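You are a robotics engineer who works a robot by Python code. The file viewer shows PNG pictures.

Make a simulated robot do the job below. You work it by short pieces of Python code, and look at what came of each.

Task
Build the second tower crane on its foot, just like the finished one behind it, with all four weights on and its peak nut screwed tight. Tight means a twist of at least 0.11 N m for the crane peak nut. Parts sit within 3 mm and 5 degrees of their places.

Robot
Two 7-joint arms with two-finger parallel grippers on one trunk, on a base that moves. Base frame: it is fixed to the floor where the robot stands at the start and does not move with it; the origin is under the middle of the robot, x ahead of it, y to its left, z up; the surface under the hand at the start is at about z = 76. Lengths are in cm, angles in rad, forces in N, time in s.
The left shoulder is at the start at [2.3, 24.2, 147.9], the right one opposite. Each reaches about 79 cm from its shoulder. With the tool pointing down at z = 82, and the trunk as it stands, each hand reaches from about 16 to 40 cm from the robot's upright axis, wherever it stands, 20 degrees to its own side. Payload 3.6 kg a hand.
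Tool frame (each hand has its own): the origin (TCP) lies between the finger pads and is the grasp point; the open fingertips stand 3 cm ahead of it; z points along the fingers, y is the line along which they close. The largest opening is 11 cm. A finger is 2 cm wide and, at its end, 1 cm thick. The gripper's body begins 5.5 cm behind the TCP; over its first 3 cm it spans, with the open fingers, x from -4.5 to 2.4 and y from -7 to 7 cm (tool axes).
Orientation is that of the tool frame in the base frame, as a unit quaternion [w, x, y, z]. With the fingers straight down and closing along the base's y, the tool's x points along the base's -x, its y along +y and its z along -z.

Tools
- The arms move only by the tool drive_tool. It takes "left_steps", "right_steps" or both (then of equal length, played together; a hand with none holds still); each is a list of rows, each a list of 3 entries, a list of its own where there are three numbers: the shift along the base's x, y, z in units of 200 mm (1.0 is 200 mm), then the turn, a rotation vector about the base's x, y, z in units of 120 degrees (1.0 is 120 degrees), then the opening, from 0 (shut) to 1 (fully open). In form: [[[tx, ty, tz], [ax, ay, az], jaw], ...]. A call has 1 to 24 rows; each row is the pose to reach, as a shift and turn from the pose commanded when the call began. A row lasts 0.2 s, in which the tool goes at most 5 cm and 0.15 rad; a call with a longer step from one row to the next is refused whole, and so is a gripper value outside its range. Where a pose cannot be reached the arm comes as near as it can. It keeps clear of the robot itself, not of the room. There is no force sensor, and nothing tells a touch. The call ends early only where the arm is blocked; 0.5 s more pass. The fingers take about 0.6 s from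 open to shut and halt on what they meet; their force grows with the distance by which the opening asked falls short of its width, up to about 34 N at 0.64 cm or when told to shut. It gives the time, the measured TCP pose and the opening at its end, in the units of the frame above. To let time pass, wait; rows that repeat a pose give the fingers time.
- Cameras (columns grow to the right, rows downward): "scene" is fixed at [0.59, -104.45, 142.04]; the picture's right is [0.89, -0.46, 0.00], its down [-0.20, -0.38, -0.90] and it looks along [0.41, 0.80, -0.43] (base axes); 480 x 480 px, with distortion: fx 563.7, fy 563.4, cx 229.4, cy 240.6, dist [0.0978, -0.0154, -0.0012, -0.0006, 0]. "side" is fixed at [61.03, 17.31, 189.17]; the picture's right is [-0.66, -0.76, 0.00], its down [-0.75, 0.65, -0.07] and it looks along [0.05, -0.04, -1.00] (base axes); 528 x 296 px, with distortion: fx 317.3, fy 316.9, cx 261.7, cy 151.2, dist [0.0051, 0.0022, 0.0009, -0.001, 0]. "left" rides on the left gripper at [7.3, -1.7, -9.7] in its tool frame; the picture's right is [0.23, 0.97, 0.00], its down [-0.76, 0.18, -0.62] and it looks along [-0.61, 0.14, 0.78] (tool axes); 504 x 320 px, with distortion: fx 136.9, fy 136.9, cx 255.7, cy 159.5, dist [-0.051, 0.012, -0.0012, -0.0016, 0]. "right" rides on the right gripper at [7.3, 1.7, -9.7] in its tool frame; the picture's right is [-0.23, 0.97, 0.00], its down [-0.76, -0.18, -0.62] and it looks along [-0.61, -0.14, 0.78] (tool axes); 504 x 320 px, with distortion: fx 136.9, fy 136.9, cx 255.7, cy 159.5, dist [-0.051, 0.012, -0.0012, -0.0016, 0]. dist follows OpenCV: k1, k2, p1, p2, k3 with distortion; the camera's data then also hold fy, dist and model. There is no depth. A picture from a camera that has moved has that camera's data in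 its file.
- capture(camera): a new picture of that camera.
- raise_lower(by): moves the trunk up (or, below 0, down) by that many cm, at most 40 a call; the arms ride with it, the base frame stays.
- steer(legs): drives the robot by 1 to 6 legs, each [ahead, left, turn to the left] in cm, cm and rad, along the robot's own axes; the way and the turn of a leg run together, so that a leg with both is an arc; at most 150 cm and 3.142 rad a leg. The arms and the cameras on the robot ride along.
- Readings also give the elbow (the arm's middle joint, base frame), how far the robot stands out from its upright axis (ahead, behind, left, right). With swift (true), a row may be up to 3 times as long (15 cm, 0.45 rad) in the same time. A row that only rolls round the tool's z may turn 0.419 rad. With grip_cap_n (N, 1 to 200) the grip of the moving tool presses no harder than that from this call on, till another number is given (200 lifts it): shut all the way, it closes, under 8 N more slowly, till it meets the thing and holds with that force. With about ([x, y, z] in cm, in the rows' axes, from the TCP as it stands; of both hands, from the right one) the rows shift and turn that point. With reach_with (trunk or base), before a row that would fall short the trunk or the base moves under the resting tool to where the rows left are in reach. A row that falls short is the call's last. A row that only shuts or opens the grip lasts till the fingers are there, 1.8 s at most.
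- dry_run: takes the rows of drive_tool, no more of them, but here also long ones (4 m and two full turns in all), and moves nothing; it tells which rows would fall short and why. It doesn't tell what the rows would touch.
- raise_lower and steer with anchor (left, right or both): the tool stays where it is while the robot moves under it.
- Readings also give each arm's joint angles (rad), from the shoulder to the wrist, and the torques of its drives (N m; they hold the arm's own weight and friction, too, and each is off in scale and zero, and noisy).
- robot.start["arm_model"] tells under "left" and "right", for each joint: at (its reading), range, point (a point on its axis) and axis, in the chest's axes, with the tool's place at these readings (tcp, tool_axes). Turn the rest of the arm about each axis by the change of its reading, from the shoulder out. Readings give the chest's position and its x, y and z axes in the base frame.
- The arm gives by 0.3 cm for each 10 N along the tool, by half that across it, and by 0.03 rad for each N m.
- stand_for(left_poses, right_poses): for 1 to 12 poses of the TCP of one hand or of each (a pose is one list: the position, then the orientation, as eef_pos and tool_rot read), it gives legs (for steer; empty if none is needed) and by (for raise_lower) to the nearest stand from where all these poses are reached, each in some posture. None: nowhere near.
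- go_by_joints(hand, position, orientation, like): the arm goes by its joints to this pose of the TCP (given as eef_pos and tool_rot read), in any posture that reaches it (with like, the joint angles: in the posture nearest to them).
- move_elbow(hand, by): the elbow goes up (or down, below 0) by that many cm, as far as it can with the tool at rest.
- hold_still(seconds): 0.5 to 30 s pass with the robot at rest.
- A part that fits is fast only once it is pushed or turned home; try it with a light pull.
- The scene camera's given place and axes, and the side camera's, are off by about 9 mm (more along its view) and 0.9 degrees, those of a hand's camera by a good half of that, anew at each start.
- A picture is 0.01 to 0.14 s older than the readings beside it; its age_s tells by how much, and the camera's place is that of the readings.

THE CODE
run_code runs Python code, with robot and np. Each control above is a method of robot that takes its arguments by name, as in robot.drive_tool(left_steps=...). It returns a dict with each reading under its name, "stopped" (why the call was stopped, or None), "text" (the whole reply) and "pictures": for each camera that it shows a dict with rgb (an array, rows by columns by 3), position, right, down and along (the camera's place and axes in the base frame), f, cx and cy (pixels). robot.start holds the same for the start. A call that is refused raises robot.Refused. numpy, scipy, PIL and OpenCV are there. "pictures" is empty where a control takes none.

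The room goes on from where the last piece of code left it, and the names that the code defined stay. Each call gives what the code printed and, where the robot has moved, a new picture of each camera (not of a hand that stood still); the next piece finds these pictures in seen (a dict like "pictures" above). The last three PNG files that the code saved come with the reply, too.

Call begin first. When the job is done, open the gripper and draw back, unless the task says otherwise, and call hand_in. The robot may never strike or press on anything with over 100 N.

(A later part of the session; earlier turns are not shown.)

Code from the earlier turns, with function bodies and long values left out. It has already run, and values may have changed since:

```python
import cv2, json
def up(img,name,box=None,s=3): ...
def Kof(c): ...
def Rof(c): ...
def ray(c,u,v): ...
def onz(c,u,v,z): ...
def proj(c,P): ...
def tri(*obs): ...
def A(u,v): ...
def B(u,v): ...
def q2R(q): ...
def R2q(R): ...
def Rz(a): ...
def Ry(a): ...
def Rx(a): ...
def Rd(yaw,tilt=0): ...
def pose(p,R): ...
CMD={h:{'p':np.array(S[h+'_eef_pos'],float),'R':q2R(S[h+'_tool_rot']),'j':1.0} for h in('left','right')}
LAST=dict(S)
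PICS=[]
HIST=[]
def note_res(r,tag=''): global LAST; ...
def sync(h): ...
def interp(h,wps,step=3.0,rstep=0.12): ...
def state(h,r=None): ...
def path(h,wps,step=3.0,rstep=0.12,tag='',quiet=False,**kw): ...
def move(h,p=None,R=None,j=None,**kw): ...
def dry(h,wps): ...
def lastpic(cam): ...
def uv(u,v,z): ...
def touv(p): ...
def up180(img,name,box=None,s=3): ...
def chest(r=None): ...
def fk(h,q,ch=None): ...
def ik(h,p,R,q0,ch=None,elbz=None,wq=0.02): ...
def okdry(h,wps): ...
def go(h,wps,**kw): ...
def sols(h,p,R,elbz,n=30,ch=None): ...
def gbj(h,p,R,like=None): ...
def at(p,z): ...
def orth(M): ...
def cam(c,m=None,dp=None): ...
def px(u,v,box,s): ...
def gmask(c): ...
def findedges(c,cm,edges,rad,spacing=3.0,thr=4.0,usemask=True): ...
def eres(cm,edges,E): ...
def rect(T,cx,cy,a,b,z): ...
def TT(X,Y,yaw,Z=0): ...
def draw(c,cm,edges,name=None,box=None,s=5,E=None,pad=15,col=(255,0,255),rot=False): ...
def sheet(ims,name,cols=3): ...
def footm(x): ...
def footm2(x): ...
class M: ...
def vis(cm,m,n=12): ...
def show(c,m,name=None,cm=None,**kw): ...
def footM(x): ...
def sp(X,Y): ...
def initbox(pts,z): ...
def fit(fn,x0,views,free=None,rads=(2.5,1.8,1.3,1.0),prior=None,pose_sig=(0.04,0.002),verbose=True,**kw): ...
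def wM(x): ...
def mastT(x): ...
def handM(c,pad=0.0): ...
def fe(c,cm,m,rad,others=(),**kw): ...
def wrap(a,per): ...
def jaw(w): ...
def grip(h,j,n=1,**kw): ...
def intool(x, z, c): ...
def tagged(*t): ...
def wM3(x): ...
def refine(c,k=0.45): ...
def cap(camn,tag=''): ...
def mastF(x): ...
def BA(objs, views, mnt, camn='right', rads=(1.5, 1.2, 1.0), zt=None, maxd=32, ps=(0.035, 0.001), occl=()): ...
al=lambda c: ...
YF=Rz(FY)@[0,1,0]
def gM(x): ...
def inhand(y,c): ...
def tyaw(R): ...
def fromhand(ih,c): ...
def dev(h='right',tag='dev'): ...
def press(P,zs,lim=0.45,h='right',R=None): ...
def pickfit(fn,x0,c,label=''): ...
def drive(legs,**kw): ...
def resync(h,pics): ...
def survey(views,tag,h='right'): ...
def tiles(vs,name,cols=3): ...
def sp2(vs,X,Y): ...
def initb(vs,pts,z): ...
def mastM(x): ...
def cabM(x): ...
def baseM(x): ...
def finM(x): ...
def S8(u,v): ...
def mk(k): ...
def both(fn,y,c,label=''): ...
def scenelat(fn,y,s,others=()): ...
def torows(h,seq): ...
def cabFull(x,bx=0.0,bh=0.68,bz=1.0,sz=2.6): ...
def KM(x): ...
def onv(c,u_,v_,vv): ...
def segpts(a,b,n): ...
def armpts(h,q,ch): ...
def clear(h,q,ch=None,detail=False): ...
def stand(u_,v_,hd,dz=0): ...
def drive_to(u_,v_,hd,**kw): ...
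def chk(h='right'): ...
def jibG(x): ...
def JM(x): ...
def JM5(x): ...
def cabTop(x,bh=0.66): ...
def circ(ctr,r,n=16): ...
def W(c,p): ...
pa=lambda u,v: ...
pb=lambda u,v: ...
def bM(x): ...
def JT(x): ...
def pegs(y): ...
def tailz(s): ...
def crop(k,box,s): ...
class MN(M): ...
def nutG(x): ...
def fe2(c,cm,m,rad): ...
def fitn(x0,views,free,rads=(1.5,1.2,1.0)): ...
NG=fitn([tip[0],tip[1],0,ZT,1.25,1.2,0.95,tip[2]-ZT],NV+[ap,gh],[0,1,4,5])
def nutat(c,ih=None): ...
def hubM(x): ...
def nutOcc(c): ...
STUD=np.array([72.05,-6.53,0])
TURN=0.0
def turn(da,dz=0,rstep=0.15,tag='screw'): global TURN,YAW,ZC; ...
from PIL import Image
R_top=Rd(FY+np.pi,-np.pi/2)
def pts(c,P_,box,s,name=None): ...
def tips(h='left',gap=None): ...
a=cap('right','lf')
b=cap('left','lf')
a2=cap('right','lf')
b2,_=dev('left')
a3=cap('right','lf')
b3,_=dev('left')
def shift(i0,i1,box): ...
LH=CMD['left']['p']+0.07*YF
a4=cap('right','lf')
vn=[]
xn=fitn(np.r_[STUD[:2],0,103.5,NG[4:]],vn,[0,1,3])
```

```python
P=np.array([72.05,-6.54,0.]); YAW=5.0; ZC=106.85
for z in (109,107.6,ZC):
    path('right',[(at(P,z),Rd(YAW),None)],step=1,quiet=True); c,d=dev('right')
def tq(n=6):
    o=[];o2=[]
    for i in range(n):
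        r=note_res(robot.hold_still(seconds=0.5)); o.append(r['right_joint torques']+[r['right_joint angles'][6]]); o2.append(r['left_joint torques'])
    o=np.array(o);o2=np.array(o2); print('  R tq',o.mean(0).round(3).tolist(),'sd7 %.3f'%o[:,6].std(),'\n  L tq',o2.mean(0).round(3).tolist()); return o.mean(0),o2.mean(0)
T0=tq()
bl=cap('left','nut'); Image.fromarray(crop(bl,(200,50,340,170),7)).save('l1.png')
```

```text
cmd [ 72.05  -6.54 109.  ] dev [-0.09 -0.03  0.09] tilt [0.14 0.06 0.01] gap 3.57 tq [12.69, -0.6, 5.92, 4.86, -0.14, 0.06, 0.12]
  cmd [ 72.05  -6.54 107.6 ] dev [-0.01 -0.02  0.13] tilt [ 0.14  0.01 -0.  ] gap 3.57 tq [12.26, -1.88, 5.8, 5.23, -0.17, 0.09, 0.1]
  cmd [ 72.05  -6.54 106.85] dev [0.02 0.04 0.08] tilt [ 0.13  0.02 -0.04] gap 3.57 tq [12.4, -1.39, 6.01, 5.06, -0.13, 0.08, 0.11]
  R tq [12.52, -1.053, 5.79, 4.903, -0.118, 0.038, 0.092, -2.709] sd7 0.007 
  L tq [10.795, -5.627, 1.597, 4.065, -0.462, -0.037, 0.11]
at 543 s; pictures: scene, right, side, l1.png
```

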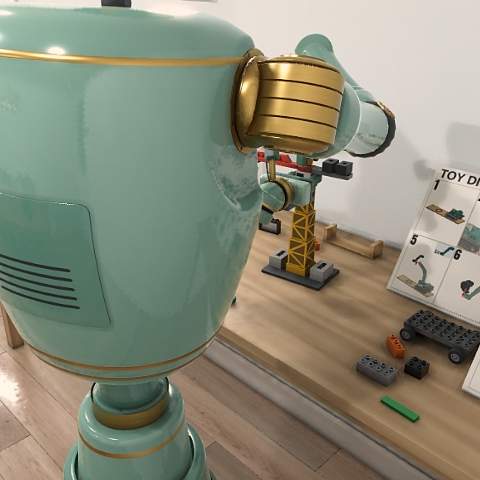

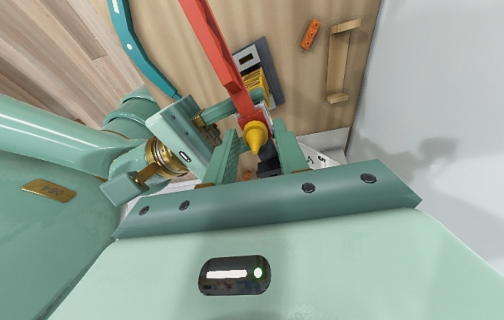

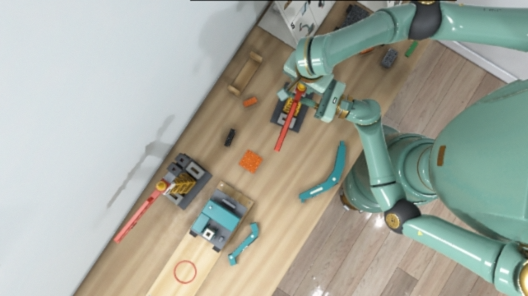

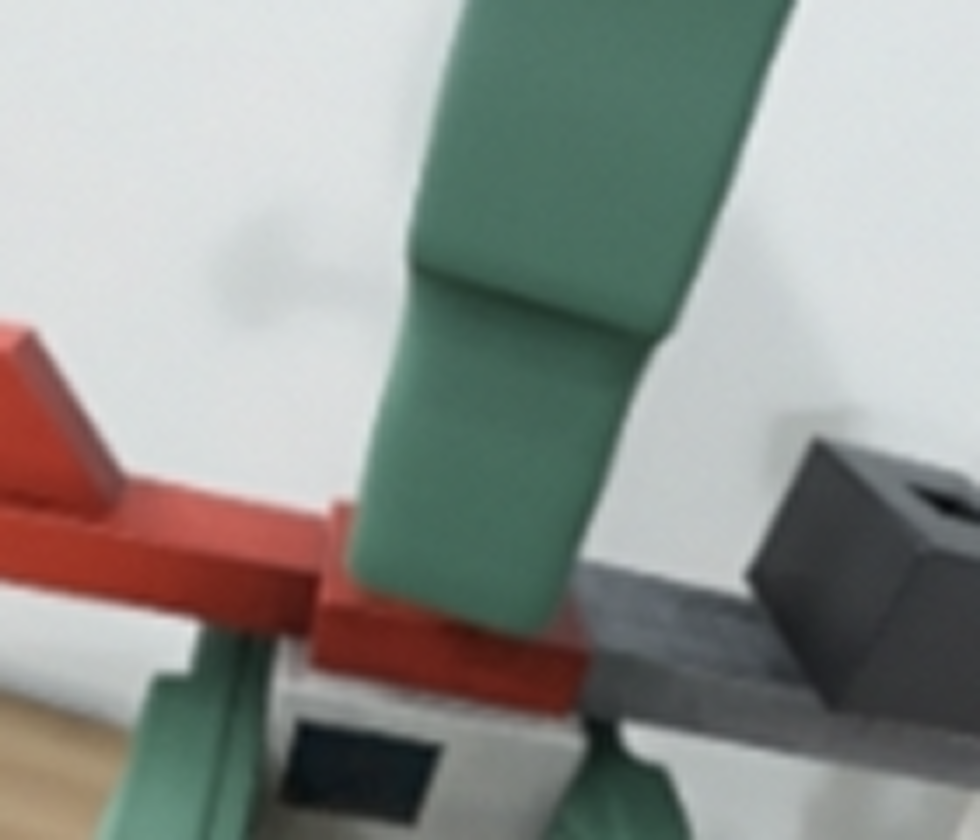

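```python
grip('right',0,n=2,grip_cap_n=12)
c,d=dev('right'); L0=cap('left','scr'); S0=cap('side','scr')
def watch():
    l=cap('left','scr'); s=cap('side','scr')
    print('     jib(L)',shift(L0,l,(20,60,160,125)),'tail(L)',shift(L0,l,(345,120,392,165)),'mast',shift(L0,l,(235,172,275,196)),'bg',shift(L0,l,(0,130,110,200)),'tip(S)',shift(S0,s,(270,130,290,155)))
    return l
def sturn(da,n,lim=0.06):
    for i in range(n):
        c,d=turn(da,-0.04*da-(0.1 if ZC>106.84 else 0))
        t=LAST['right_joint torques'][6]
        if abs(t-0.092)>lim:
            m,_=tq(5)
            if abs(m[6]-0.092)>0.045: print('torque rising'); break
    return watch()
l=sturn(0.3,7)
Image.fromarray(crop(l,(200,50,340,170),7)).save('l1.png')
```

```text
right p [ 72.13  -6.44 106.91] err [0.08 0.1  0.06] rot err(deg) [ 0.14  0.18 -0.06] gap 2.43 
   q [1.283, 0.162, -0.904, 1.107, 1.88, -2.426, -2.71] elb [63.81, -33.47, 118.71] tq [12.36, -1.15, 5.46, 4.21, -0.29, -0.04, 0.09]
  cmd [ 72.05  -6.54 106.85] dev [0.04 0.03 0.14] tilt [0.11 0.15 0.02] gap 2.43 tq [12.36, -1.15, 5.46, 4.21, -0.29, -0.04, 0.09]
turn 5.70 yaw 4.70 zc 106.74 z 106.92 dxy [0.02 0.06] tilt [ 0.19  0.19 -0.12] gap 2.42 q7 -2.423 tq [11.6, -1.12, 5.16, 3.75, -0.17, 0.06, 0.11]
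turn 6.00 yaw 4.40 zc 106.73 z 106.90 dxy [0.06 0.01] tilt [ 0.24  0.17 -0.29] gap 2.42 q7 -2.133 tq [11.74, -0.29, 4.96, 3.25, -0.21, 0.08, 0.11]
turn 6.30 yaw 4.10 zc 106.71 z 106.97 dxy [-0.04 -0.14] tilt [ 0.3   0.16 -0.24] gap 2.42 q7 -1.845 tq [11.33, -1.16, 5.36, 2.89, -0.31, 0.08, 0.06]
turn 6.60 yaw 3.80 zc 106.70 z 106.96 dxy [ 0.01 -0.05] tilt [ 0.29  0.17 -0.09] gap 2.42 q7 -1.56 tq [11.74, 0.04, 5.48, 3.34, -0.16, 0.04, 0.11]
turn 6.90 yaw 3.50 zc 106.69 z 106.94 dxy [-0.02 -0.06] tilt [ 0.   -0.01 -0.1 ] gap 2.43 q7 -1.271 tq [11.51, 0.3, 5.37, 3.09, -0.23, -0.03, 0.12]
turn 7.20 yaw 3.20 zc 106.68 z 106.96 dxy [ 0.04 -0.12] tilt [ 0.13  0.05 -0.14] gap 2.42 q7 -0.983 tq [11.39, 0.09, 5.37, 2.79, -0.1, 0.07, 0.12]
turn 7.50 yaw 2.90 zc 106.67 z 106.84 dxy [ 0.03 -0.01] tilt [ 0.15  0.   -0.21] gap 2.42 q7 -0.698 tq [11.86, -0.54, 5.82, 2.06, -0.19, 0.1, 0.12]
     jib(L) [-0.03  0.04] tail(L) [-0.06 -0.04] mast [-0.01  0.08] bg [-0.2  -0.03] tip(S) [ 0.04 -0.06]
at 550 s; pictures: scene, right, left, side, l1.png
```

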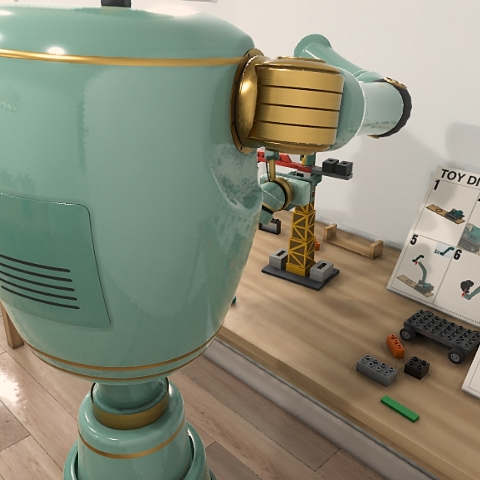

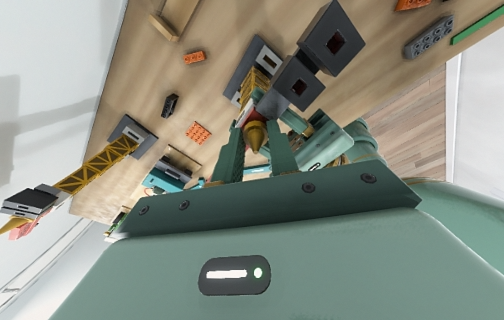

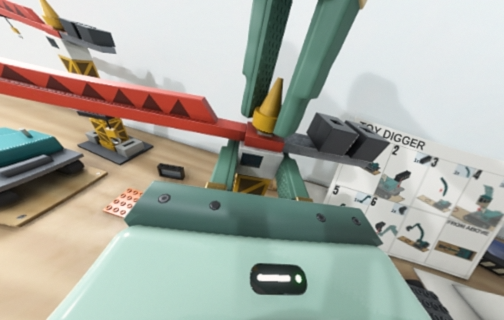

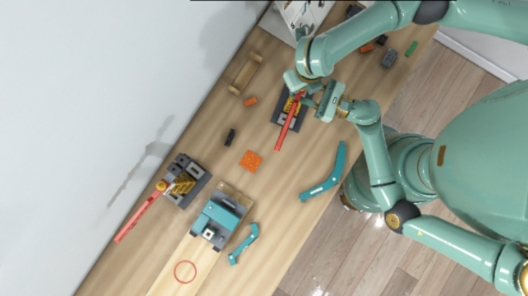

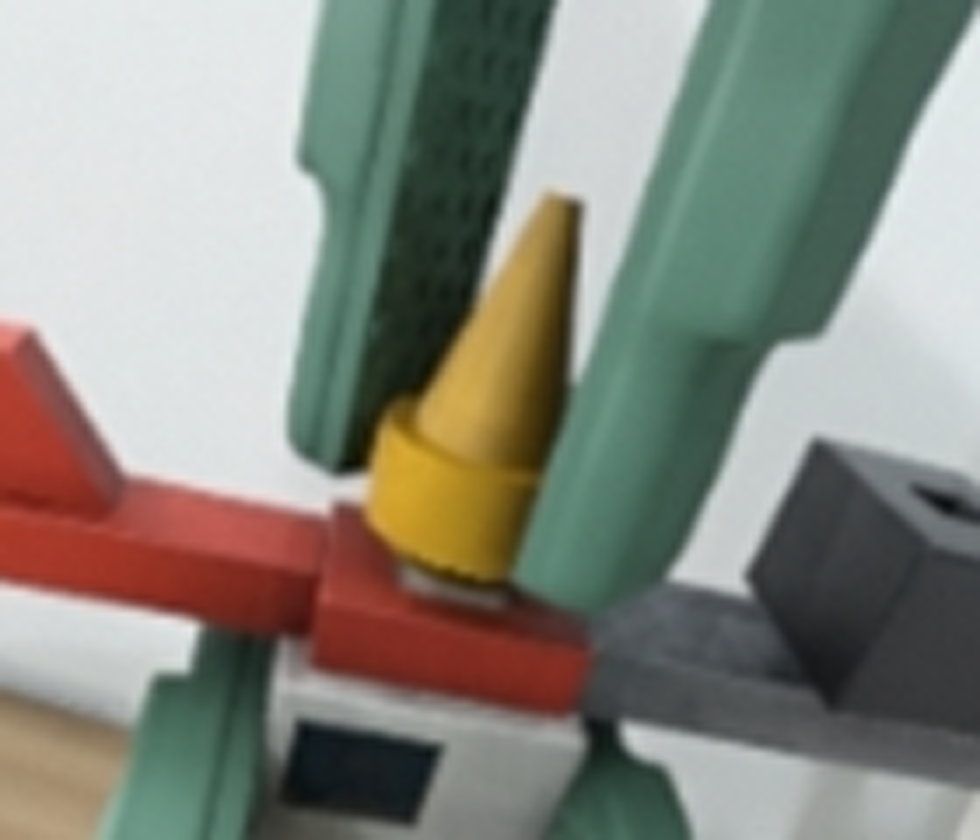

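```python
l=sturn(0.25,12)
Image.fromarray(crop(l,(200,50,340,170),7)).save('l1.png')
```

```text
turn 7.75 yaw 2.65 zc 106.66 z 106.82 dxy [-0.02 -0.07] tilt [ 0.31  0.03 -0.16] gap 2.42 q7 -0.461 tq [11.58, 0.17, 5.51, 2.42, -0.16, 0.0, 0.11]
turn 8.00 yaw 2.40 zc 106.65 z 106.90 dxy [-0.03 -0.09] tilt [ 0.27 -0.13 -0.38] gap 2.42 q7 -0.211 tq [11.32, 0.08, 5.67, 2.48, -0.16, -0.05, 0.13]
turn 8.25 yaw 2.15 zc 106.64 z 106.86 dxy [-0.06 -0.07] tilt [ 0.28 -0.14 -0.18] gap 2.42 q7 0.023 tq [11.65, -0.54, 5.66, 1.63, -0.23, -0.02, 0.13]
turn 8.50 yaw 1.90 zc 106.63 z 106.91 dxy [-0.09 -0.07] tilt [ 0.3  -0.01 -0.24] gap 2.42 q7 0.262 tq [11.65, -0.12, 5.56, 1.16, -0.26, -0.07, 0.13]
turn 8.75 yaw 1.65 zc 106.62 z 106.93 dxy [-0.11  0.01] tilt [ 0.01  0.04 -0.08] gap 2.42 q7 0.496 tq [11.59, 0.54, 5.74, 1.83, -0.19, -0.02, 0.11]
turn 9.00 yaw 1.40 zc 106.61 z 106.92 dxy [-0.05  0.03] tilt [ 0.18  0.05 -0.13] gap 2.42 q7 0.737 tq [11.49, -0.32, 5.68, 0.91, -0.23, -0.02, 0.12]
turn 9.25 yaw 1.15 zc 106.60 z 106.86 dxy [-0.06 -0.01] tilt [ 0.06  0.04 -0.06] gap 2.42 q7 0.977 tq [11.1, 0.04, 6.06, 1.6, -0.14, 0.05, 0.12]
turn 9.50 yaw 0.90 zc 106.59 z 106.89 dxy [-0.05 -0.  ] tilt [ 0.15 -0.21 -0.11] gap 2.42 q7 1.216 tq [11.58, 0.39, 6.0, 0.84, -0.11, 0.04, 0.11]
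turn 9.75 yaw 0.65 zc 106.58 z 106.84 dxy [-0.07 -0.02] tilt [ 0.16 -0.11 -0.31] gap 2.42 q7 1.457 tq [11.44, 0.31, 5.73, 1.22, -0.02, 0.02, 0.11]
turn 10.00 yaw 0.40 zc 106.57 z 106.79 dxy [0.   0.03] tilt [-0.17  0.   -0.06] gap 2.42 q7 1.688 tq [11.0, -0.1, 5.24, 1.05, -0.05, 0.08, 0.11]
turn 10.25 yaw 0.15 zc 106.56 z 106.84 dxy [-0.1  -0.06] tilt [0.09 0.1  0.09] gap 2.42 q7 1.922 tq [10.6, 0.35, 4.91, 0.6, -0.12, 0.03, 0.13]
turn 10.50 yaw -0.10 zc 106.55 z 106.85 dxy [-0.09  0.01] tilt [0.25 0.14 0.17] gap 2.42 q7 2.157 tq [11.39, 0.32, 6.03, 0.59, -0.17, 0.05, 0.12]
     jib(L) [0.   0.15] tail(L) [-0.24 -0.09] mast [-0.05  0.08] bg [-0.03  0.28] tip(S) [ 0.19 -0.14]
at 558 s; pictures: scene, right, left, side, l1.png
```

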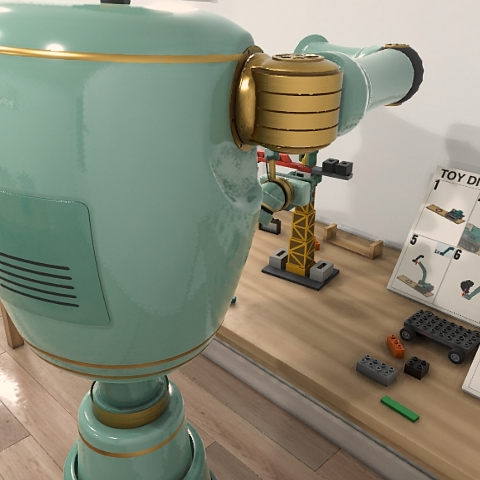

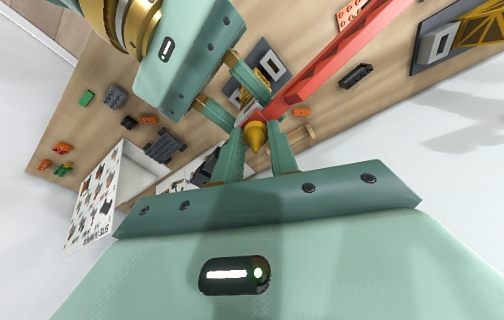

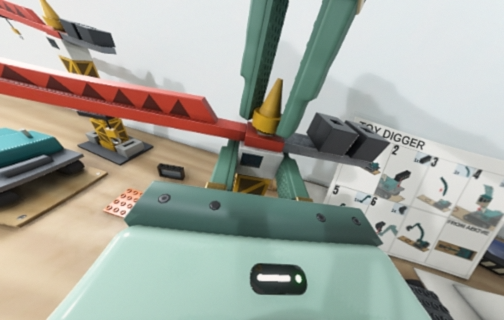

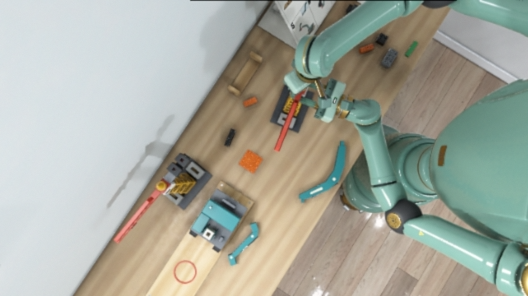

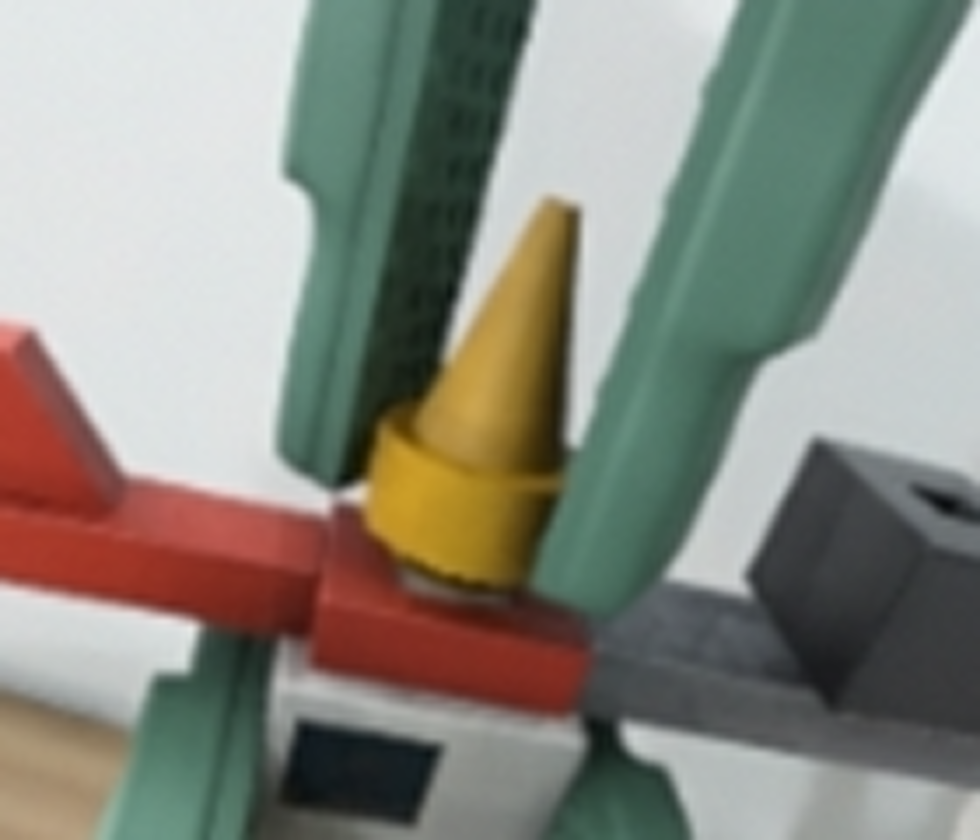

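```python
def regrip(z,cap_=12,y1=5.0):
    global YAW,ZC
    path('right',[(at(P,z),Rd(YAW),None)],quiet=True)
    grip('right',jaw(3.6),n=2)
    ys=list(np.linspace(YAW,y1,5)[1:])
    go('right',[(at(P,z),Rd(y_),None) for y_ in ys],rstep=0.15,quiet=True)
    YAW=y1; ZC=z
    dev('right')
    grip('right',0,n=2,grip_cap_n=cap_)
    return dev('right')
def sturn(da,n,lim=0.16,pitch=0.027):
    for i in range(n):
        c,d=turn(da,-pitch*da)
        t=LAST['right_joint torques'][6]
        if t>lim:
            m,_=tq(5)
            if m[6]>lim-0.012: print('torque rising'); break
    return watch()
regrip(106.72)
ZC-=0.08
l=sturn(0.25,10)
Image.fromarray(crop(l,(200,50,340,170),7)).save('l1.png')
```

```text
right p [ 71.96  -6.63 106.69] err [-0.09 -0.09 -0.03] rot err(deg) [0.23 0.1  0.23] gap 3.62 
   q [1.614, 0.274, -1.599, 1.107, 2.145, -1.843, 2.157] elb [66.49, -35.05, 127.13] tq [12.75, 0.16, 7.81, 0.22, -0.1, 0.04, 0.08]
  cmd [ 72.05  -6.54 106.72] dev [-0.   -0.1   0.01] tilt [-0.08  0.21  0.17] gap 3.62 tq [12.27, -1.69, 6.09, 4.73, -0.17, 0.05, 0.09]
right p [ 72.01  -6.65 106.8 ] err [-0.04 -0.11  0.08] rot err(deg) [0.14 0.18 0.03] gap 2.36 
   q [1.272, 0.159, -0.901, 1.1, 1.861, -2.416, -2.724] elb [63.64, -33.45, 118.51] tq [12.1, -0.44, 5.82, 4.9, -0.37, 0.05, 0.06]
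  cmd [ 72.05  -6.54 106.72] dev [ 0.02 -0.09  0.14] tilt [ 0.12  0.13 -0.  ] gap 2.36 tq [12.1, -0.44, 5.82, 4.9, -0.37, 0.05, 0.06]
turn 10.75 yaw 4.75 zc 106.63 z 106.82 dxy [-0.01 -0.1 ] tilt [0.04 0.23 0.02] gap 2.36 q7 -2.485 tq [12.36, -1.0, 5.33, 4.3, -0.03, 0.16, 0.1]
turn 11.00 yaw 4.50 zc 106.63 z 106.80 dxy [ 0.03 -0.14] tilt [0.23 0.23 0.06] gap 2.36 q7 -2.246 tq [11.83, -0.6, 4.87, 3.25, -0.32, 0.07, 0.12]
turn 11.25 yaw 4.25 zc 106.62 z 106.79 dxy [ 0.01 -0.03] tilt [ 0.07  0.11 -0.14] gap 2.36 q7 -2.004 tq [11.32, -0.26, 5.78, 3.35, -0.29, 0.06, 0.06]
turn 11.50 yaw 4.00 zc 106.61 z 106.83 dxy [-0.07 -0.05] tilt [0.05 0.07 0.1 ] gap 2.33 q7 -1.765 tq [11.79, -0.85, 5.15, 2.85, -0.29, 0.09, 0.1]
turn 11.75 yaw 3.75 zc 106.61 z 106.76 dxy [-0.09 -0.03] tilt [0.13 0.13 0.05] gap 2.32 q7 -1.525 tq [11.5, -0.18, 5.14, 3.47, -0.18, 0.07, 0.12]
turn 12.00 yaw 3.50 zc 106.60 z 106.74 dxy [-0.03 -0.1 ] tilt [ 0.2   0.03 -0.18] gap 2.3 q7 -1.279 tq [11.78, 0.14, 6.32, 3.44, -0.2, -0.09, 0.08]
turn 12.25 yaw 3.25 zc 106.59 z 106.76 dxy [-0.12 -0.07] tilt [ 0.31 -0.08  0.05] gap 2.3 q7 -1.042 tq [12.11, -0.04, 6.01, 3.05, -0.03, 0.02, 0.13]
turn 12.50 yaw 3.00 zc 106.59 z 106.76 dxy [-0.09 -0.09] tilt [ 0.24 -0.07 -0.04] gap 2.3 q7 -0.801 tq [11.57, -0.05, 5.39, 3.11, -0.08, 0.05, 0.12]
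turn 12.75 yaw 2.75 zc 106.58 z 106.72 dxy [-0.08 -0.08] tilt [0.16 0.06 0.14] gap 2.3 q7 -0.565 tq [11.36, -0.33, 5.44, 2.92, -0.06, 0.05, 0.11]
turn 13.00 yaw 2.50 zc 106.57 z 106.73 dxy [-0.06 -0.13] tilt [ 0.2   0.09 -0.06] gap 2.3 q7 -0.325 tq [11.65, -0.77, 5.59, 1.97, -0.23, 0.04, 0.12]
     jib(L) [0.05 0.28] tail(L) [-0.06 -0.17] mast [-0.05  0.07] bg [0.02 0.26] tip(S) [ 0.08 -0.06]
at 577 s; pictures: scene, right, side, l1.png
```

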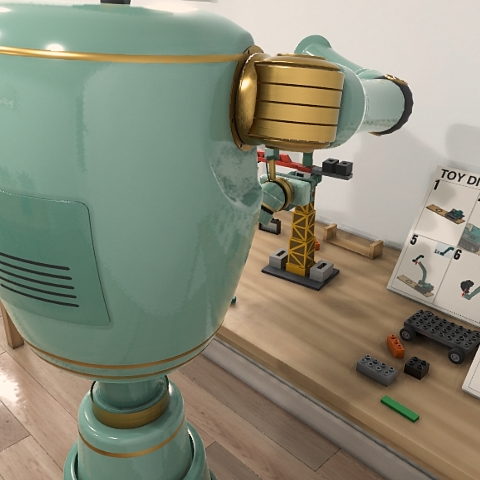

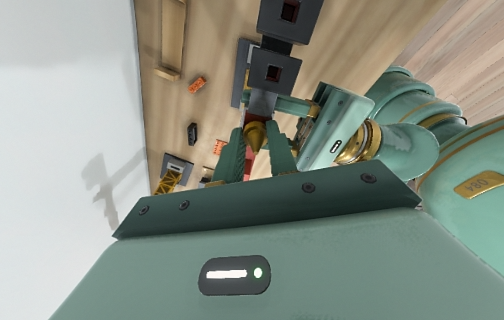

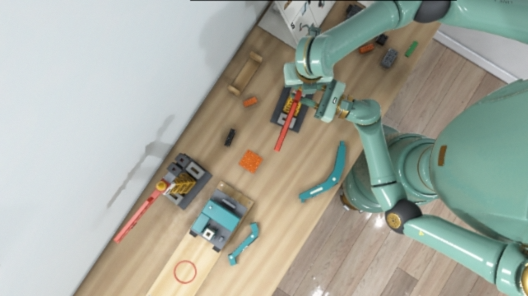

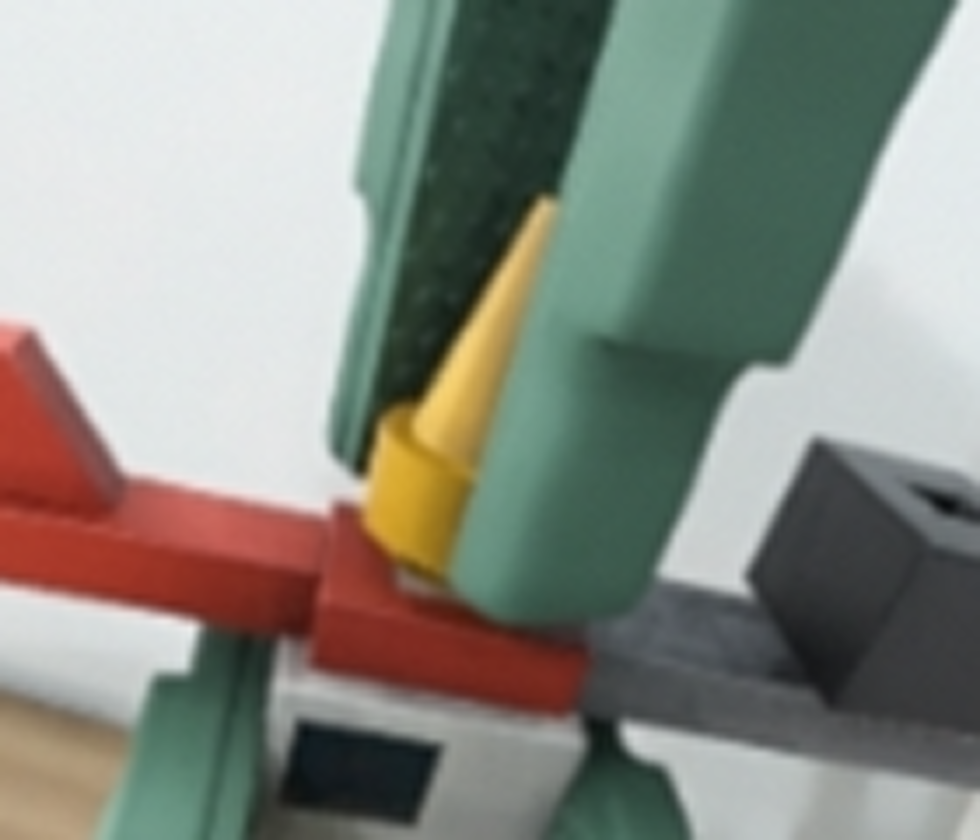

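```python
prevL=[c for c in PICS if c['cam']=='left' and c['tag']=='scr']
l=sturn(0.26,10)
ims=[b3,prevL[1],prevL[2],prevL[3],l]
sheet([crop(k,(240,70,295,150),7) for k in ims],'l1.png',cols=5)
for k in ims[1:]: print(shift(b3,k,(273,74,286,92)),shift(b3,k,(255,112,272,134)))
```

```text
turn 13.26 yaw 2.24 zc 106.57 z 106.70 dxy [-0.07 -0.04] tilt [0.23 0.03 0.17] gap 2.3 q7 -0.079 tq [11.62, -0.17, 5.7, 2.07, -0.09, 0.05, 0.1]
turn 13.52 yaw 1.98 zc 106.56 z 106.70 dxy [-0.14 -0.1 ] tilt [0.33 0.01 0.16] gap 2.3 q7 0.169 tq [11.67, -0.64, 5.61, 1.51, -0.23, 0.01, 0.12]
turn 13.78 yaw 1.72 zc 106.55 z 106.71 dxy [-0.1  -0.05] tilt [ 0.36 -0.01  0.18] gap 2.3 q7 0.419 tq [11.38, -0.01, 6.0, 1.89, -0.16, 0.06, 0.12]
turn 14.04 yaw 1.46 zc 106.54 z 106.68 dxy [-0.2  -0.04] tilt [0.04 0.05 0.03] gap 2.3 q7 0.672 tq [11.45, 0.11, 5.74, 1.78, -0.1, 0.03, 0.1]
turn 14.30 yaw 1.20 zc 106.54 z 106.70 dxy [-0.13 -0.04] tilt [0.02 0.08 0.06] gap 2.3 q7 0.918 tq [11.77, -0.85, 6.18, 0.93, -0.15, 0.06, 0.13]
turn 14.56 yaw 0.94 zc 106.53 z 106.66 dxy [-0.04 -0.03] tilt [ 0.1   0.19 -0.12] gap 2.3 q7 1.168 tq [11.76, -0.61, 6.08, 0.45, -0.23, 0.07, 0.1]
turn 14.82 yaw 0.68 zc 106.52 z 106.66 dxy [-0.01 -0.05] tilt [-0.08 -0.1  -0.09] gap 2.3 q7 1.421 tq [11.16, 0.03, 5.56, 1.04, -0.12, 0.01, 0.13]
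turn 15.08 yaw 0.42 zc 106.52 z 106.72 dxy [-0.08  0.05] tilt [-0.03 -0.07  0.28] gap 2.3 q7 1.658 tq [11.86, -0.69, 6.16, 0.13, -0.19, 0.1, 0.13]
turn 15.34 yaw 0.16 zc 106.51 z 106.69 dxy [-0.04 -0.01] tilt [0.01 0.12 0.05] gap 2.3 q7 1.908 tq [11.72, 0.4, 6.02, 0.56, -0.14, 0.03, 0.12]
turn 15.60 yaw -0.10 zc 106.50 z 106.65 dxy [-0.08 -0.02] tilt [ 0.13  0.06 -0.05] gap 2.3 q7 2.154 tq [11.79, -0.52, 5.97, -0.24, -0.11, 0.08, 0.11]
     jib(L) [0.08 0.34] tail(L) [-0.16 -0.16] mast [-0.06  0.07] bg [0.06 0.24] tip(S) [ 0.77 -1.84]
[-0.85  0.45] [-1.05  0.85]
[-0.67  1.16] [25.62 76.28]
None [-14.71  33.64]
[-1.39  1.84] None
at 584 s; pictures: scene, right, side, l1.png
```

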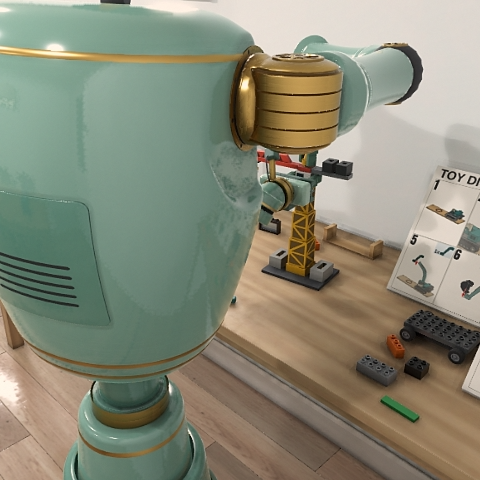

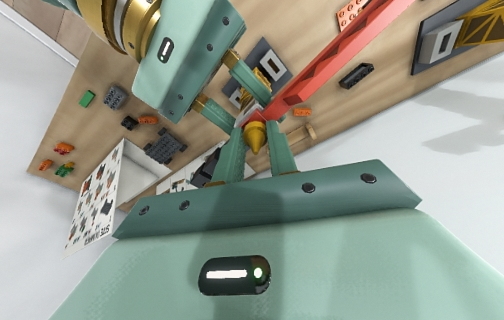

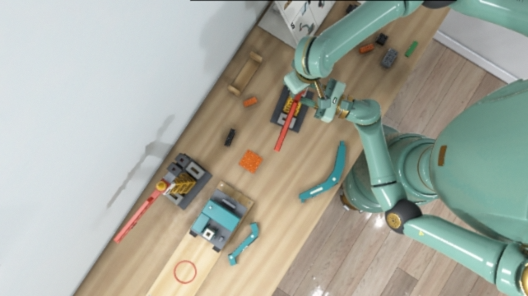

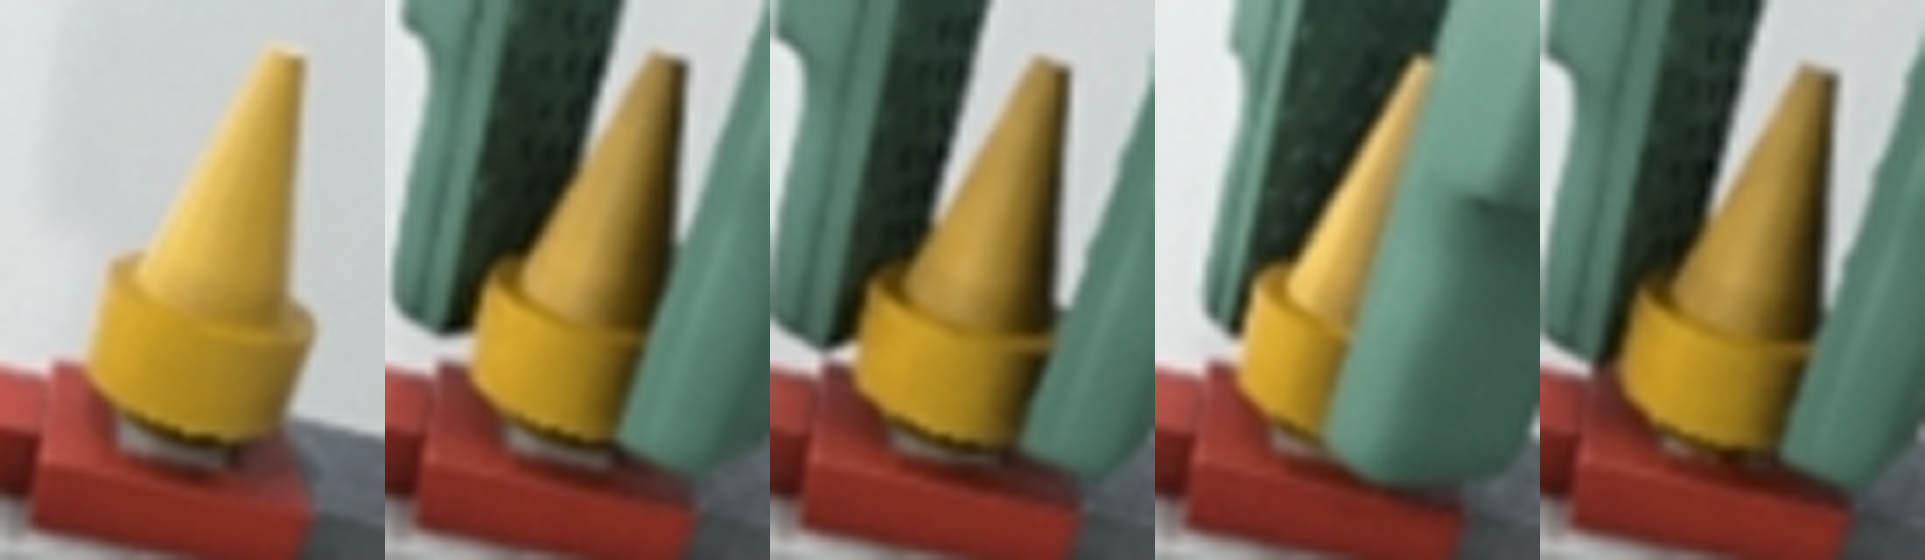

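```python
regrip(106.62)
ZC-=0.06
l=sturn(0.255,20,pitch=0.02)
ims.append(l)
sheet([crop(k,(240,70,295,150),7) for k in [ims[0]]+ims[-2:]],'l1.png',cols=5)
```

```text
right p [ 71.97  -6.49 106.52] err [-0.08  0.05 -0.1 ] rot err(deg) [ 0.11 -0.01 -0.  ] gap 3.58 
   q [1.62, 0.271, -1.613, 1.1, 2.149, -1.831, 2.154] elb [66.39, -35.26, 127.39] tq [12.91, -0.82, 7.68, 0.06, -0.11, 0.03, 0.09]
  cmd [ 72.05  -6.54 106.62] dev [-0.02 -0.12  0.03] tilt [-0.01  0.25  0.17] gap 3.58 tq [12.44, -0.72, 5.71, 5.45, -0.16, 0.1, 0.13]
right p [ 72.03  -6.57 106.66] err [-0.02 -0.03  0.04] rot err(deg) [-0.21  0.3   0.19] gap 2.42 
   q [1.272, 0.152, -0.894, 1.094, 1.864, -2.431, -2.719] elb [63.72, -33.08, 118.42] tq [12.16, -2.64, 5.09, 5.35, 0.04, 0.25, 0.14]
  cmd [ 72.05  -6.54 106.62] dev [-0.04 -0.07  0.09] tilt [-0.21  0.23  0.19] gap 2.42 tq [12.16, -2.64, 5.09, 5.35, 0.04, 0.25, 0.14]
turn 15.85 yaw 4.75 zc 106.55 z 106.60 dxy [-0.03 -0.05] tilt [ 0.03  0.03 -0.1 ] gap 2.42 q7 -2.47 tq [12.56, -1.27, 5.49, 4.12, -0.29, 0.12, 0.1]
turn 16.11 yaw 4.49 zc 106.55 z 106.69 dxy [ 0.04 -0.05] tilt [-0.1   0.27 -0.11] gap 2.42 q7 -2.231 tq [11.74, -0.45, 4.91, 3.9, -0.27, 0.17, 0.11]
turn 16.36 yaw 4.24 zc 106.54 z 106.65 dxy [-0.01 -0.03] tilt [-0.08  0.21 -0.04] gap 2.42 q7 -1.984 tq [11.66, -1.23, 5.01, 4.23, -0.03, 0.31, 0.11]
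turn 16.62 yaw 3.98 zc 106.54 z 106.64 dxy [ 0.07 -0.04] tilt [0.02 0.28 0.01] gap 2.42 q7 -1.74 tq [11.87, -0.3, 5.16, 3.23, -0.28, 0.14, 0.11]
turn 16.87 yaw 3.73 zc 106.53 z 106.58 dxy [-0.1   0.04] tilt [-0.1  -0.01 -0.03] gap 2.42 q7 -1.489 tq [11.71, -0.13, 5.42, 3.38, -0.26, 0.08, 0.15]
turn 17.13 yaw 3.47 zc 106.53 z 106.61 dxy [-0.04 -0.07] tilt [-0.07  0.17 -0.09] gap 2.42 q7 -1.248 tq [11.8, -0.27, 5.56, 2.63, -0.25, 0.15, 0.12]
turn 17.38 yaw 3.22 zc 106.52 z 106.61 dxy [-0.04  0.03] tilt [0.05 0.26 0.19] gap 2.42 q7 -1.009 tq [11.9, -0.68, 5.74, 2.39, -0.4, 0.03, 0.12]
turn 17.64 yaw 2.96 zc 106.52 z 106.64 dxy [-0.01  0.06] tilt [ 0.08  0.14 -0.19] gap 2.42 q7 -0.757 tq [11.99, -0.21, 6.09, 2.29, -0.35, -0.1, 0.14]
turn 17.89 yaw 2.71 zc 106.51 z 106.57 dxy [-0.08  0.05] tilt [0.21 0.2  0.14] gap 2.42 q7 -0.52 tq [12.07, 0.76, 5.76, 1.89, -0.41, -0.08, 0.15]
turn 18.15 yaw 2.45 zc 106.51 z 106.59 dxy [-0.09  0.04] tilt [0.21 0.02 0.06] gap 2.42 q7 -0.272 tq [11.78, -0.24, 6.02, 1.73, -0.3, -0.14, 0.08]
turn 18.40 yaw 2.20 zc 106.50 z 106.66 dxy [-0.05  0.12] tilt [0.03 0.12 0.08] gap 2.42 q7 -0.031 tq [11.62, 0.59, 5.93, 2.32, -0.18, -0.07, 0.14]
turn 18.66 yaw 1.94 zc 106.50 z 106.58 dxy [-0.07  0.06] tilt [ 0.22 -0.25  0.09] gap 2.42 q7 0.22 tq [11.32, 0.63, 5.94, 1.61, -0.18, -0.07, 0.17]
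  R tq [11.212, 0.188, 5.748, 1.646, -0.202, -0.152, 0.126, 0.222] sd7 0.014 
  L tq [11.344, -5.318, 2.422, 3.926, -0.516, -0.3, 0.196]
turn 18.91 yaw 1.69 zc 106.49 z 106.58 dxy [-0.05  0.01] tilt [ 0.03 -0.    0.09] gap 2.41 q7 0.457 tq [11.96, -0.56, 6.01, 1.27, -0.22, -0.02, 0.18]
  R tq [11.598, -0.224, 6.314, 1.504, -0.284, 0.028, 0.12, 0.459] sd7 0.014 
  L tq [11.196, -6.246, 1.604, 4.41, -0.628, -0.126, 0.098]
turn 19.17 yaw 1.43 zc 106.49 z 106.53 dxy [-0.11  0.02] tilt [ 0.05 -0.08  0.18] gap 2.28 q7 0.703 tq [12.12, -0.88, 6.98, 0.98, -0.18, 0.15, 0.11]
turn 19.42 yaw 1.18 zc 106.48 z 106.45 dxy [-0.06  0.05] tilt [-0.07  0.03  0.28] gap 2.28 q7 0.939 tq [12.66, -0.59, 6.8, 0.68, -0.24, 0.13, 0.2]
  R tq [12.404, -0.222, 7.254, 1.012, -0.308, 0.05, 0.124, 0.939] sd7 0.005 
  L tq [10.902, -6.17, 1.448, 4.42, -0.586, -0.094, 0.134]
turn 19.68 yaw 0.92 zc 106.48 z 106.51 dxy [ 0.02 -0.03] tilt [-0.08  0.15  0.25] gap 2.28 q7 1.182 tq [12.77, -0.31, 6.88, 0.24, -0.3, 0.05, 0.2]
  R tq [12.44, 0.13, 7.156, 0.606, -0.372, 0.01, 0.132, 1.182] sd7 0.016 
  L tq [10.802, -5.964, 1.594, 4.24, -0.54, -0.164, 0.132]
turn 19.93 yaw 0.67 zc 106.47 z 106.40 dxy [-0.14  0.03] tilt [-0.36 -0.06  0.36] gap 2.28 q7 1.426 tq [12.26, 0.05, 6.74, -0.06, -0.3, -0.01, 0.21]
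  R tq [12.262, 0.146, 6.948, 0.418, -0.368, -0.066, 0.128, 1.426] sd7 0.013 
  L tq [11.082, -5.586, 1.66, 4.158, -0.53, -0.176, 0.13]
turn 20.19 yaw 0.41 zc 106.47 z 106.36 dxy [-0.08 -0.02] tilt [0.02 0.04 0.1 ] gap 2.28 q7 1.672 tq [12.47, -0.09, 6.74, 0.07, -0.15, -0.05, 0.21]
  R tq [12.118, 0.274, 6.828, 0.212, -0.226, -0.11, 0.13, 1.672] sd7 0.006 
  L tq [11.084, -5.204, 2.09, 3.892, -0.49, -0.25, 0.166]
turn 20.44 yaw 0.16 zc 106.46 z 106.40 dxy [-0.09  0.07] tilt [-0.07  0.16  0.38] gap 2.28 q7 1.906 tq [12.56, -0.28, 6.89, -0.54, -0.22, 0.09, 0.22]
  R tq [12.286, 0.226, 7.136, -0.05, -0.316, 0.028, 0.138, 1.908] sd7 0.004 
  L tq [10.804, -5.708, 1.744, 4.098, -0.518, -0.16, 0.134]
turn 20.70 yaw -0.10 zc 106.46 z 106.50 dxy [-0.04  0.03] tilt [-0.2  -0.19  0.42] gap 2.31 q7 2.152 tq [11.96, 0.18, 7.45, 0.44, 0.11, 0.15, 0.26]
  R tq [11.942, 0.07, 6.836, 0.148, -0.056, -0.076, 0.146, 2.154] sd7 0.016 
  L tq [11.296, -5.15, 2.264, 3.878, -0.45, -0.258, 0.14]
     jib(L) [-0.08 -0.35] tail(L) [0.27 0.42] mast [0.02 0.06] bg [-0.5   0.47] tip(S) [-0.16 -1.47]
at 631 s; pictures: scene, left, side, l1.png
```

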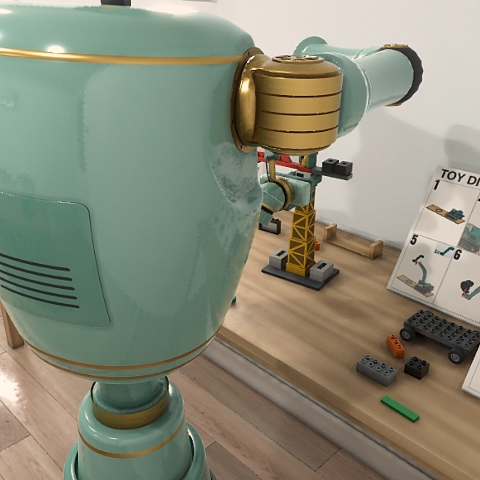

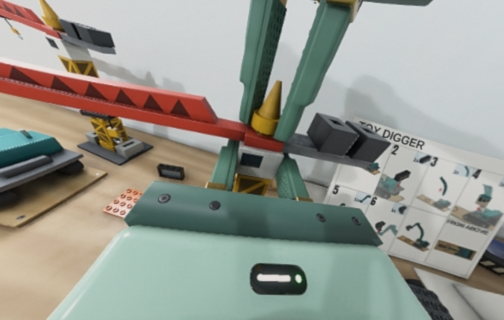

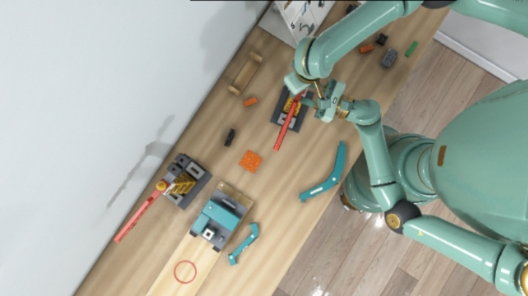

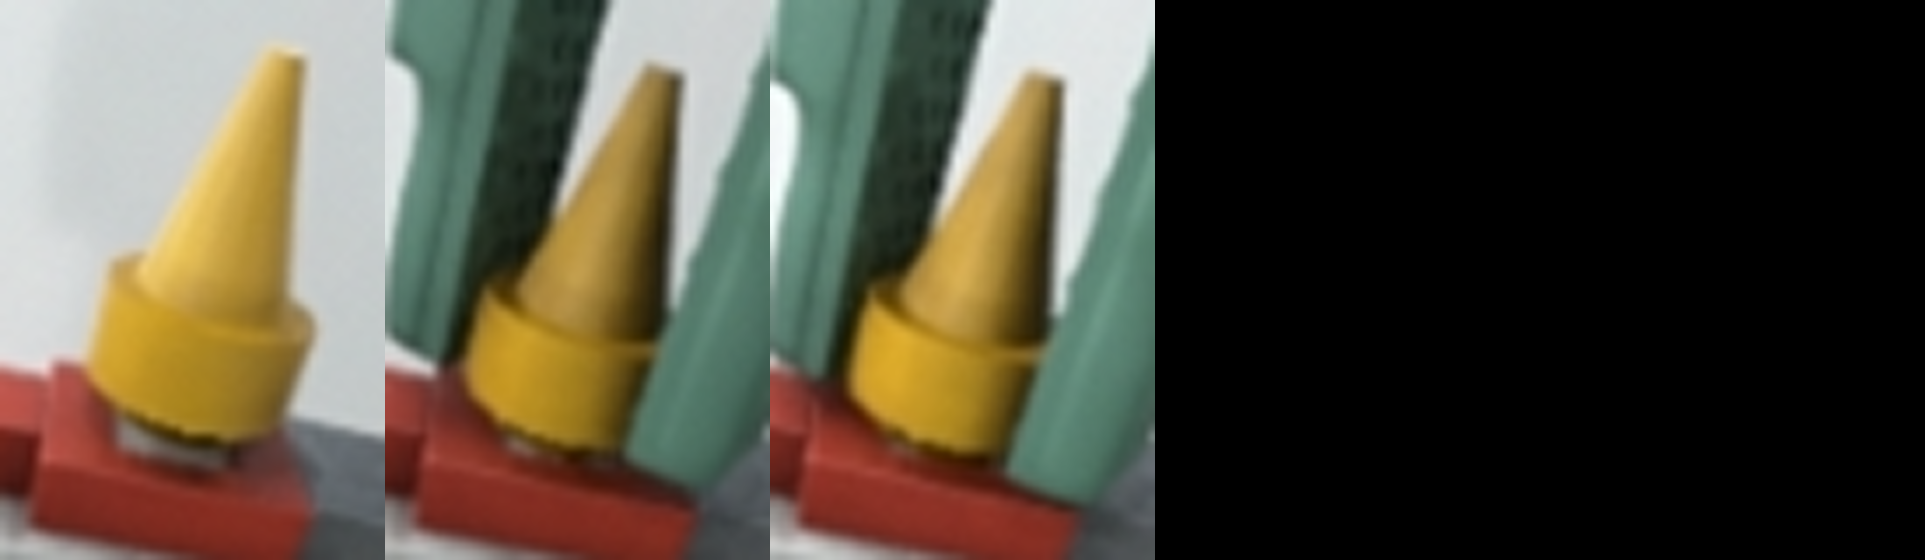

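```python
i0=len(HIST)
print([(round(h['time_s'],1),h['right_joint torques'][6],h['right_finger_gap'],h['right_joint angles'][6]) for h in HIST[-24:]])
def fine(da):
    global YAW,TURN
    YAW-=da; TURN+=da
    r=path('right',[(at(P,ZC),Rd(YAW))],rstep=0.1,quiet=True); t0=r['right_joint torques'][6]; g0=r['right_finger_gap']; ts=r['time_s']
    c=cap('right','fine'); print('turn %.2f'%TURN,'t',ts,'tq7',t0,'gap',g0,'q7',r['right_joint angles'][6],'| later',LAST['time_s'],LAST['right_joint torques'][6],LAST['right_finger_gap'],'L6',r['left_joint torques'][4:])
    return t0,g0
for i in range(3):
    t0,g0=fine(0.1)
    if t0>0.33: break
l=watch()
sheet([crop(k,(240,70,295,150),7) for k in [ims[0],ims[-1],l]]+[crop(k,(265,110,320,190),7) for k in (S0,PICS[-1])],'l1.png',cols=5)
```

```text
[(618.5, 0.21, 2.28, 1.426), (619.0, 0.13, 2.28, 1.426), (619.5, 0.15, 2.28, 1.426), (620.0, 0.11, 2.28, 1.426), (620.5, 0.13, 2.28, 1.426), (621.0, 0.12, 2.28, 1.426), (621.8, 0.21, 2.28, 1.672), (622.3, 0.13, 2.28, 1.672), (622.8, 0.13, 2.28, 1.672), (623.3, 0.12, 2.28, 1.672), (623.8, 0.13, 2.28, 1.672), (624.3, 0.14, 2.28, 1.672), (625.1, 0.22, 2.28, 1.906), (625.6, 0.13, 2.28, 1.908), (626.1, 0.14, 2.28, 1.908), (626.6, 0.14, 2.28, 1.908), (627.1, 0.14, 2.28, 1.908), (627.6, 0.14, 2.28, 1.908), (628.5, 0.26, 2.31, 2.152), (629.0, 0.13, 2.3, 2.154), (629.5, 0.16, 2.3, 2.154), (630.0, 0.17, 2.3, 2.154), (630.5, 0.14, 2.3, 2.154), (631.0, 0.13, 2.3, 2.154)]
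turn 20.80 t 631.7 tq7 0.25 gap 2.34 q7 2.244 | later 631.7 0.25 2.34 L6 [-0.59, -0.4, 0.14]
turn 20.90 t 632.4 tq7 0.22 gap 2.41 q7 2.34 | later 632.4 0.22 2.41 L6 [-0.46, -0.22, 0.11]
turn 21.00 t 633.2 tq7 0.22 gap 2.43 q7 2.431 | later 633.2 0.22 2.43 L6 [-0.51, -0.36, 0.16]
     jib(L) [-0.72 -0.63] tail(L) [0.44 0.42] mast [-0.06  0.1 ] bg [-1.09  0.65] tip(S) [-0.47 -1.7 ]
at 633 s; pictures: scene, right, left, side, l1.png
```

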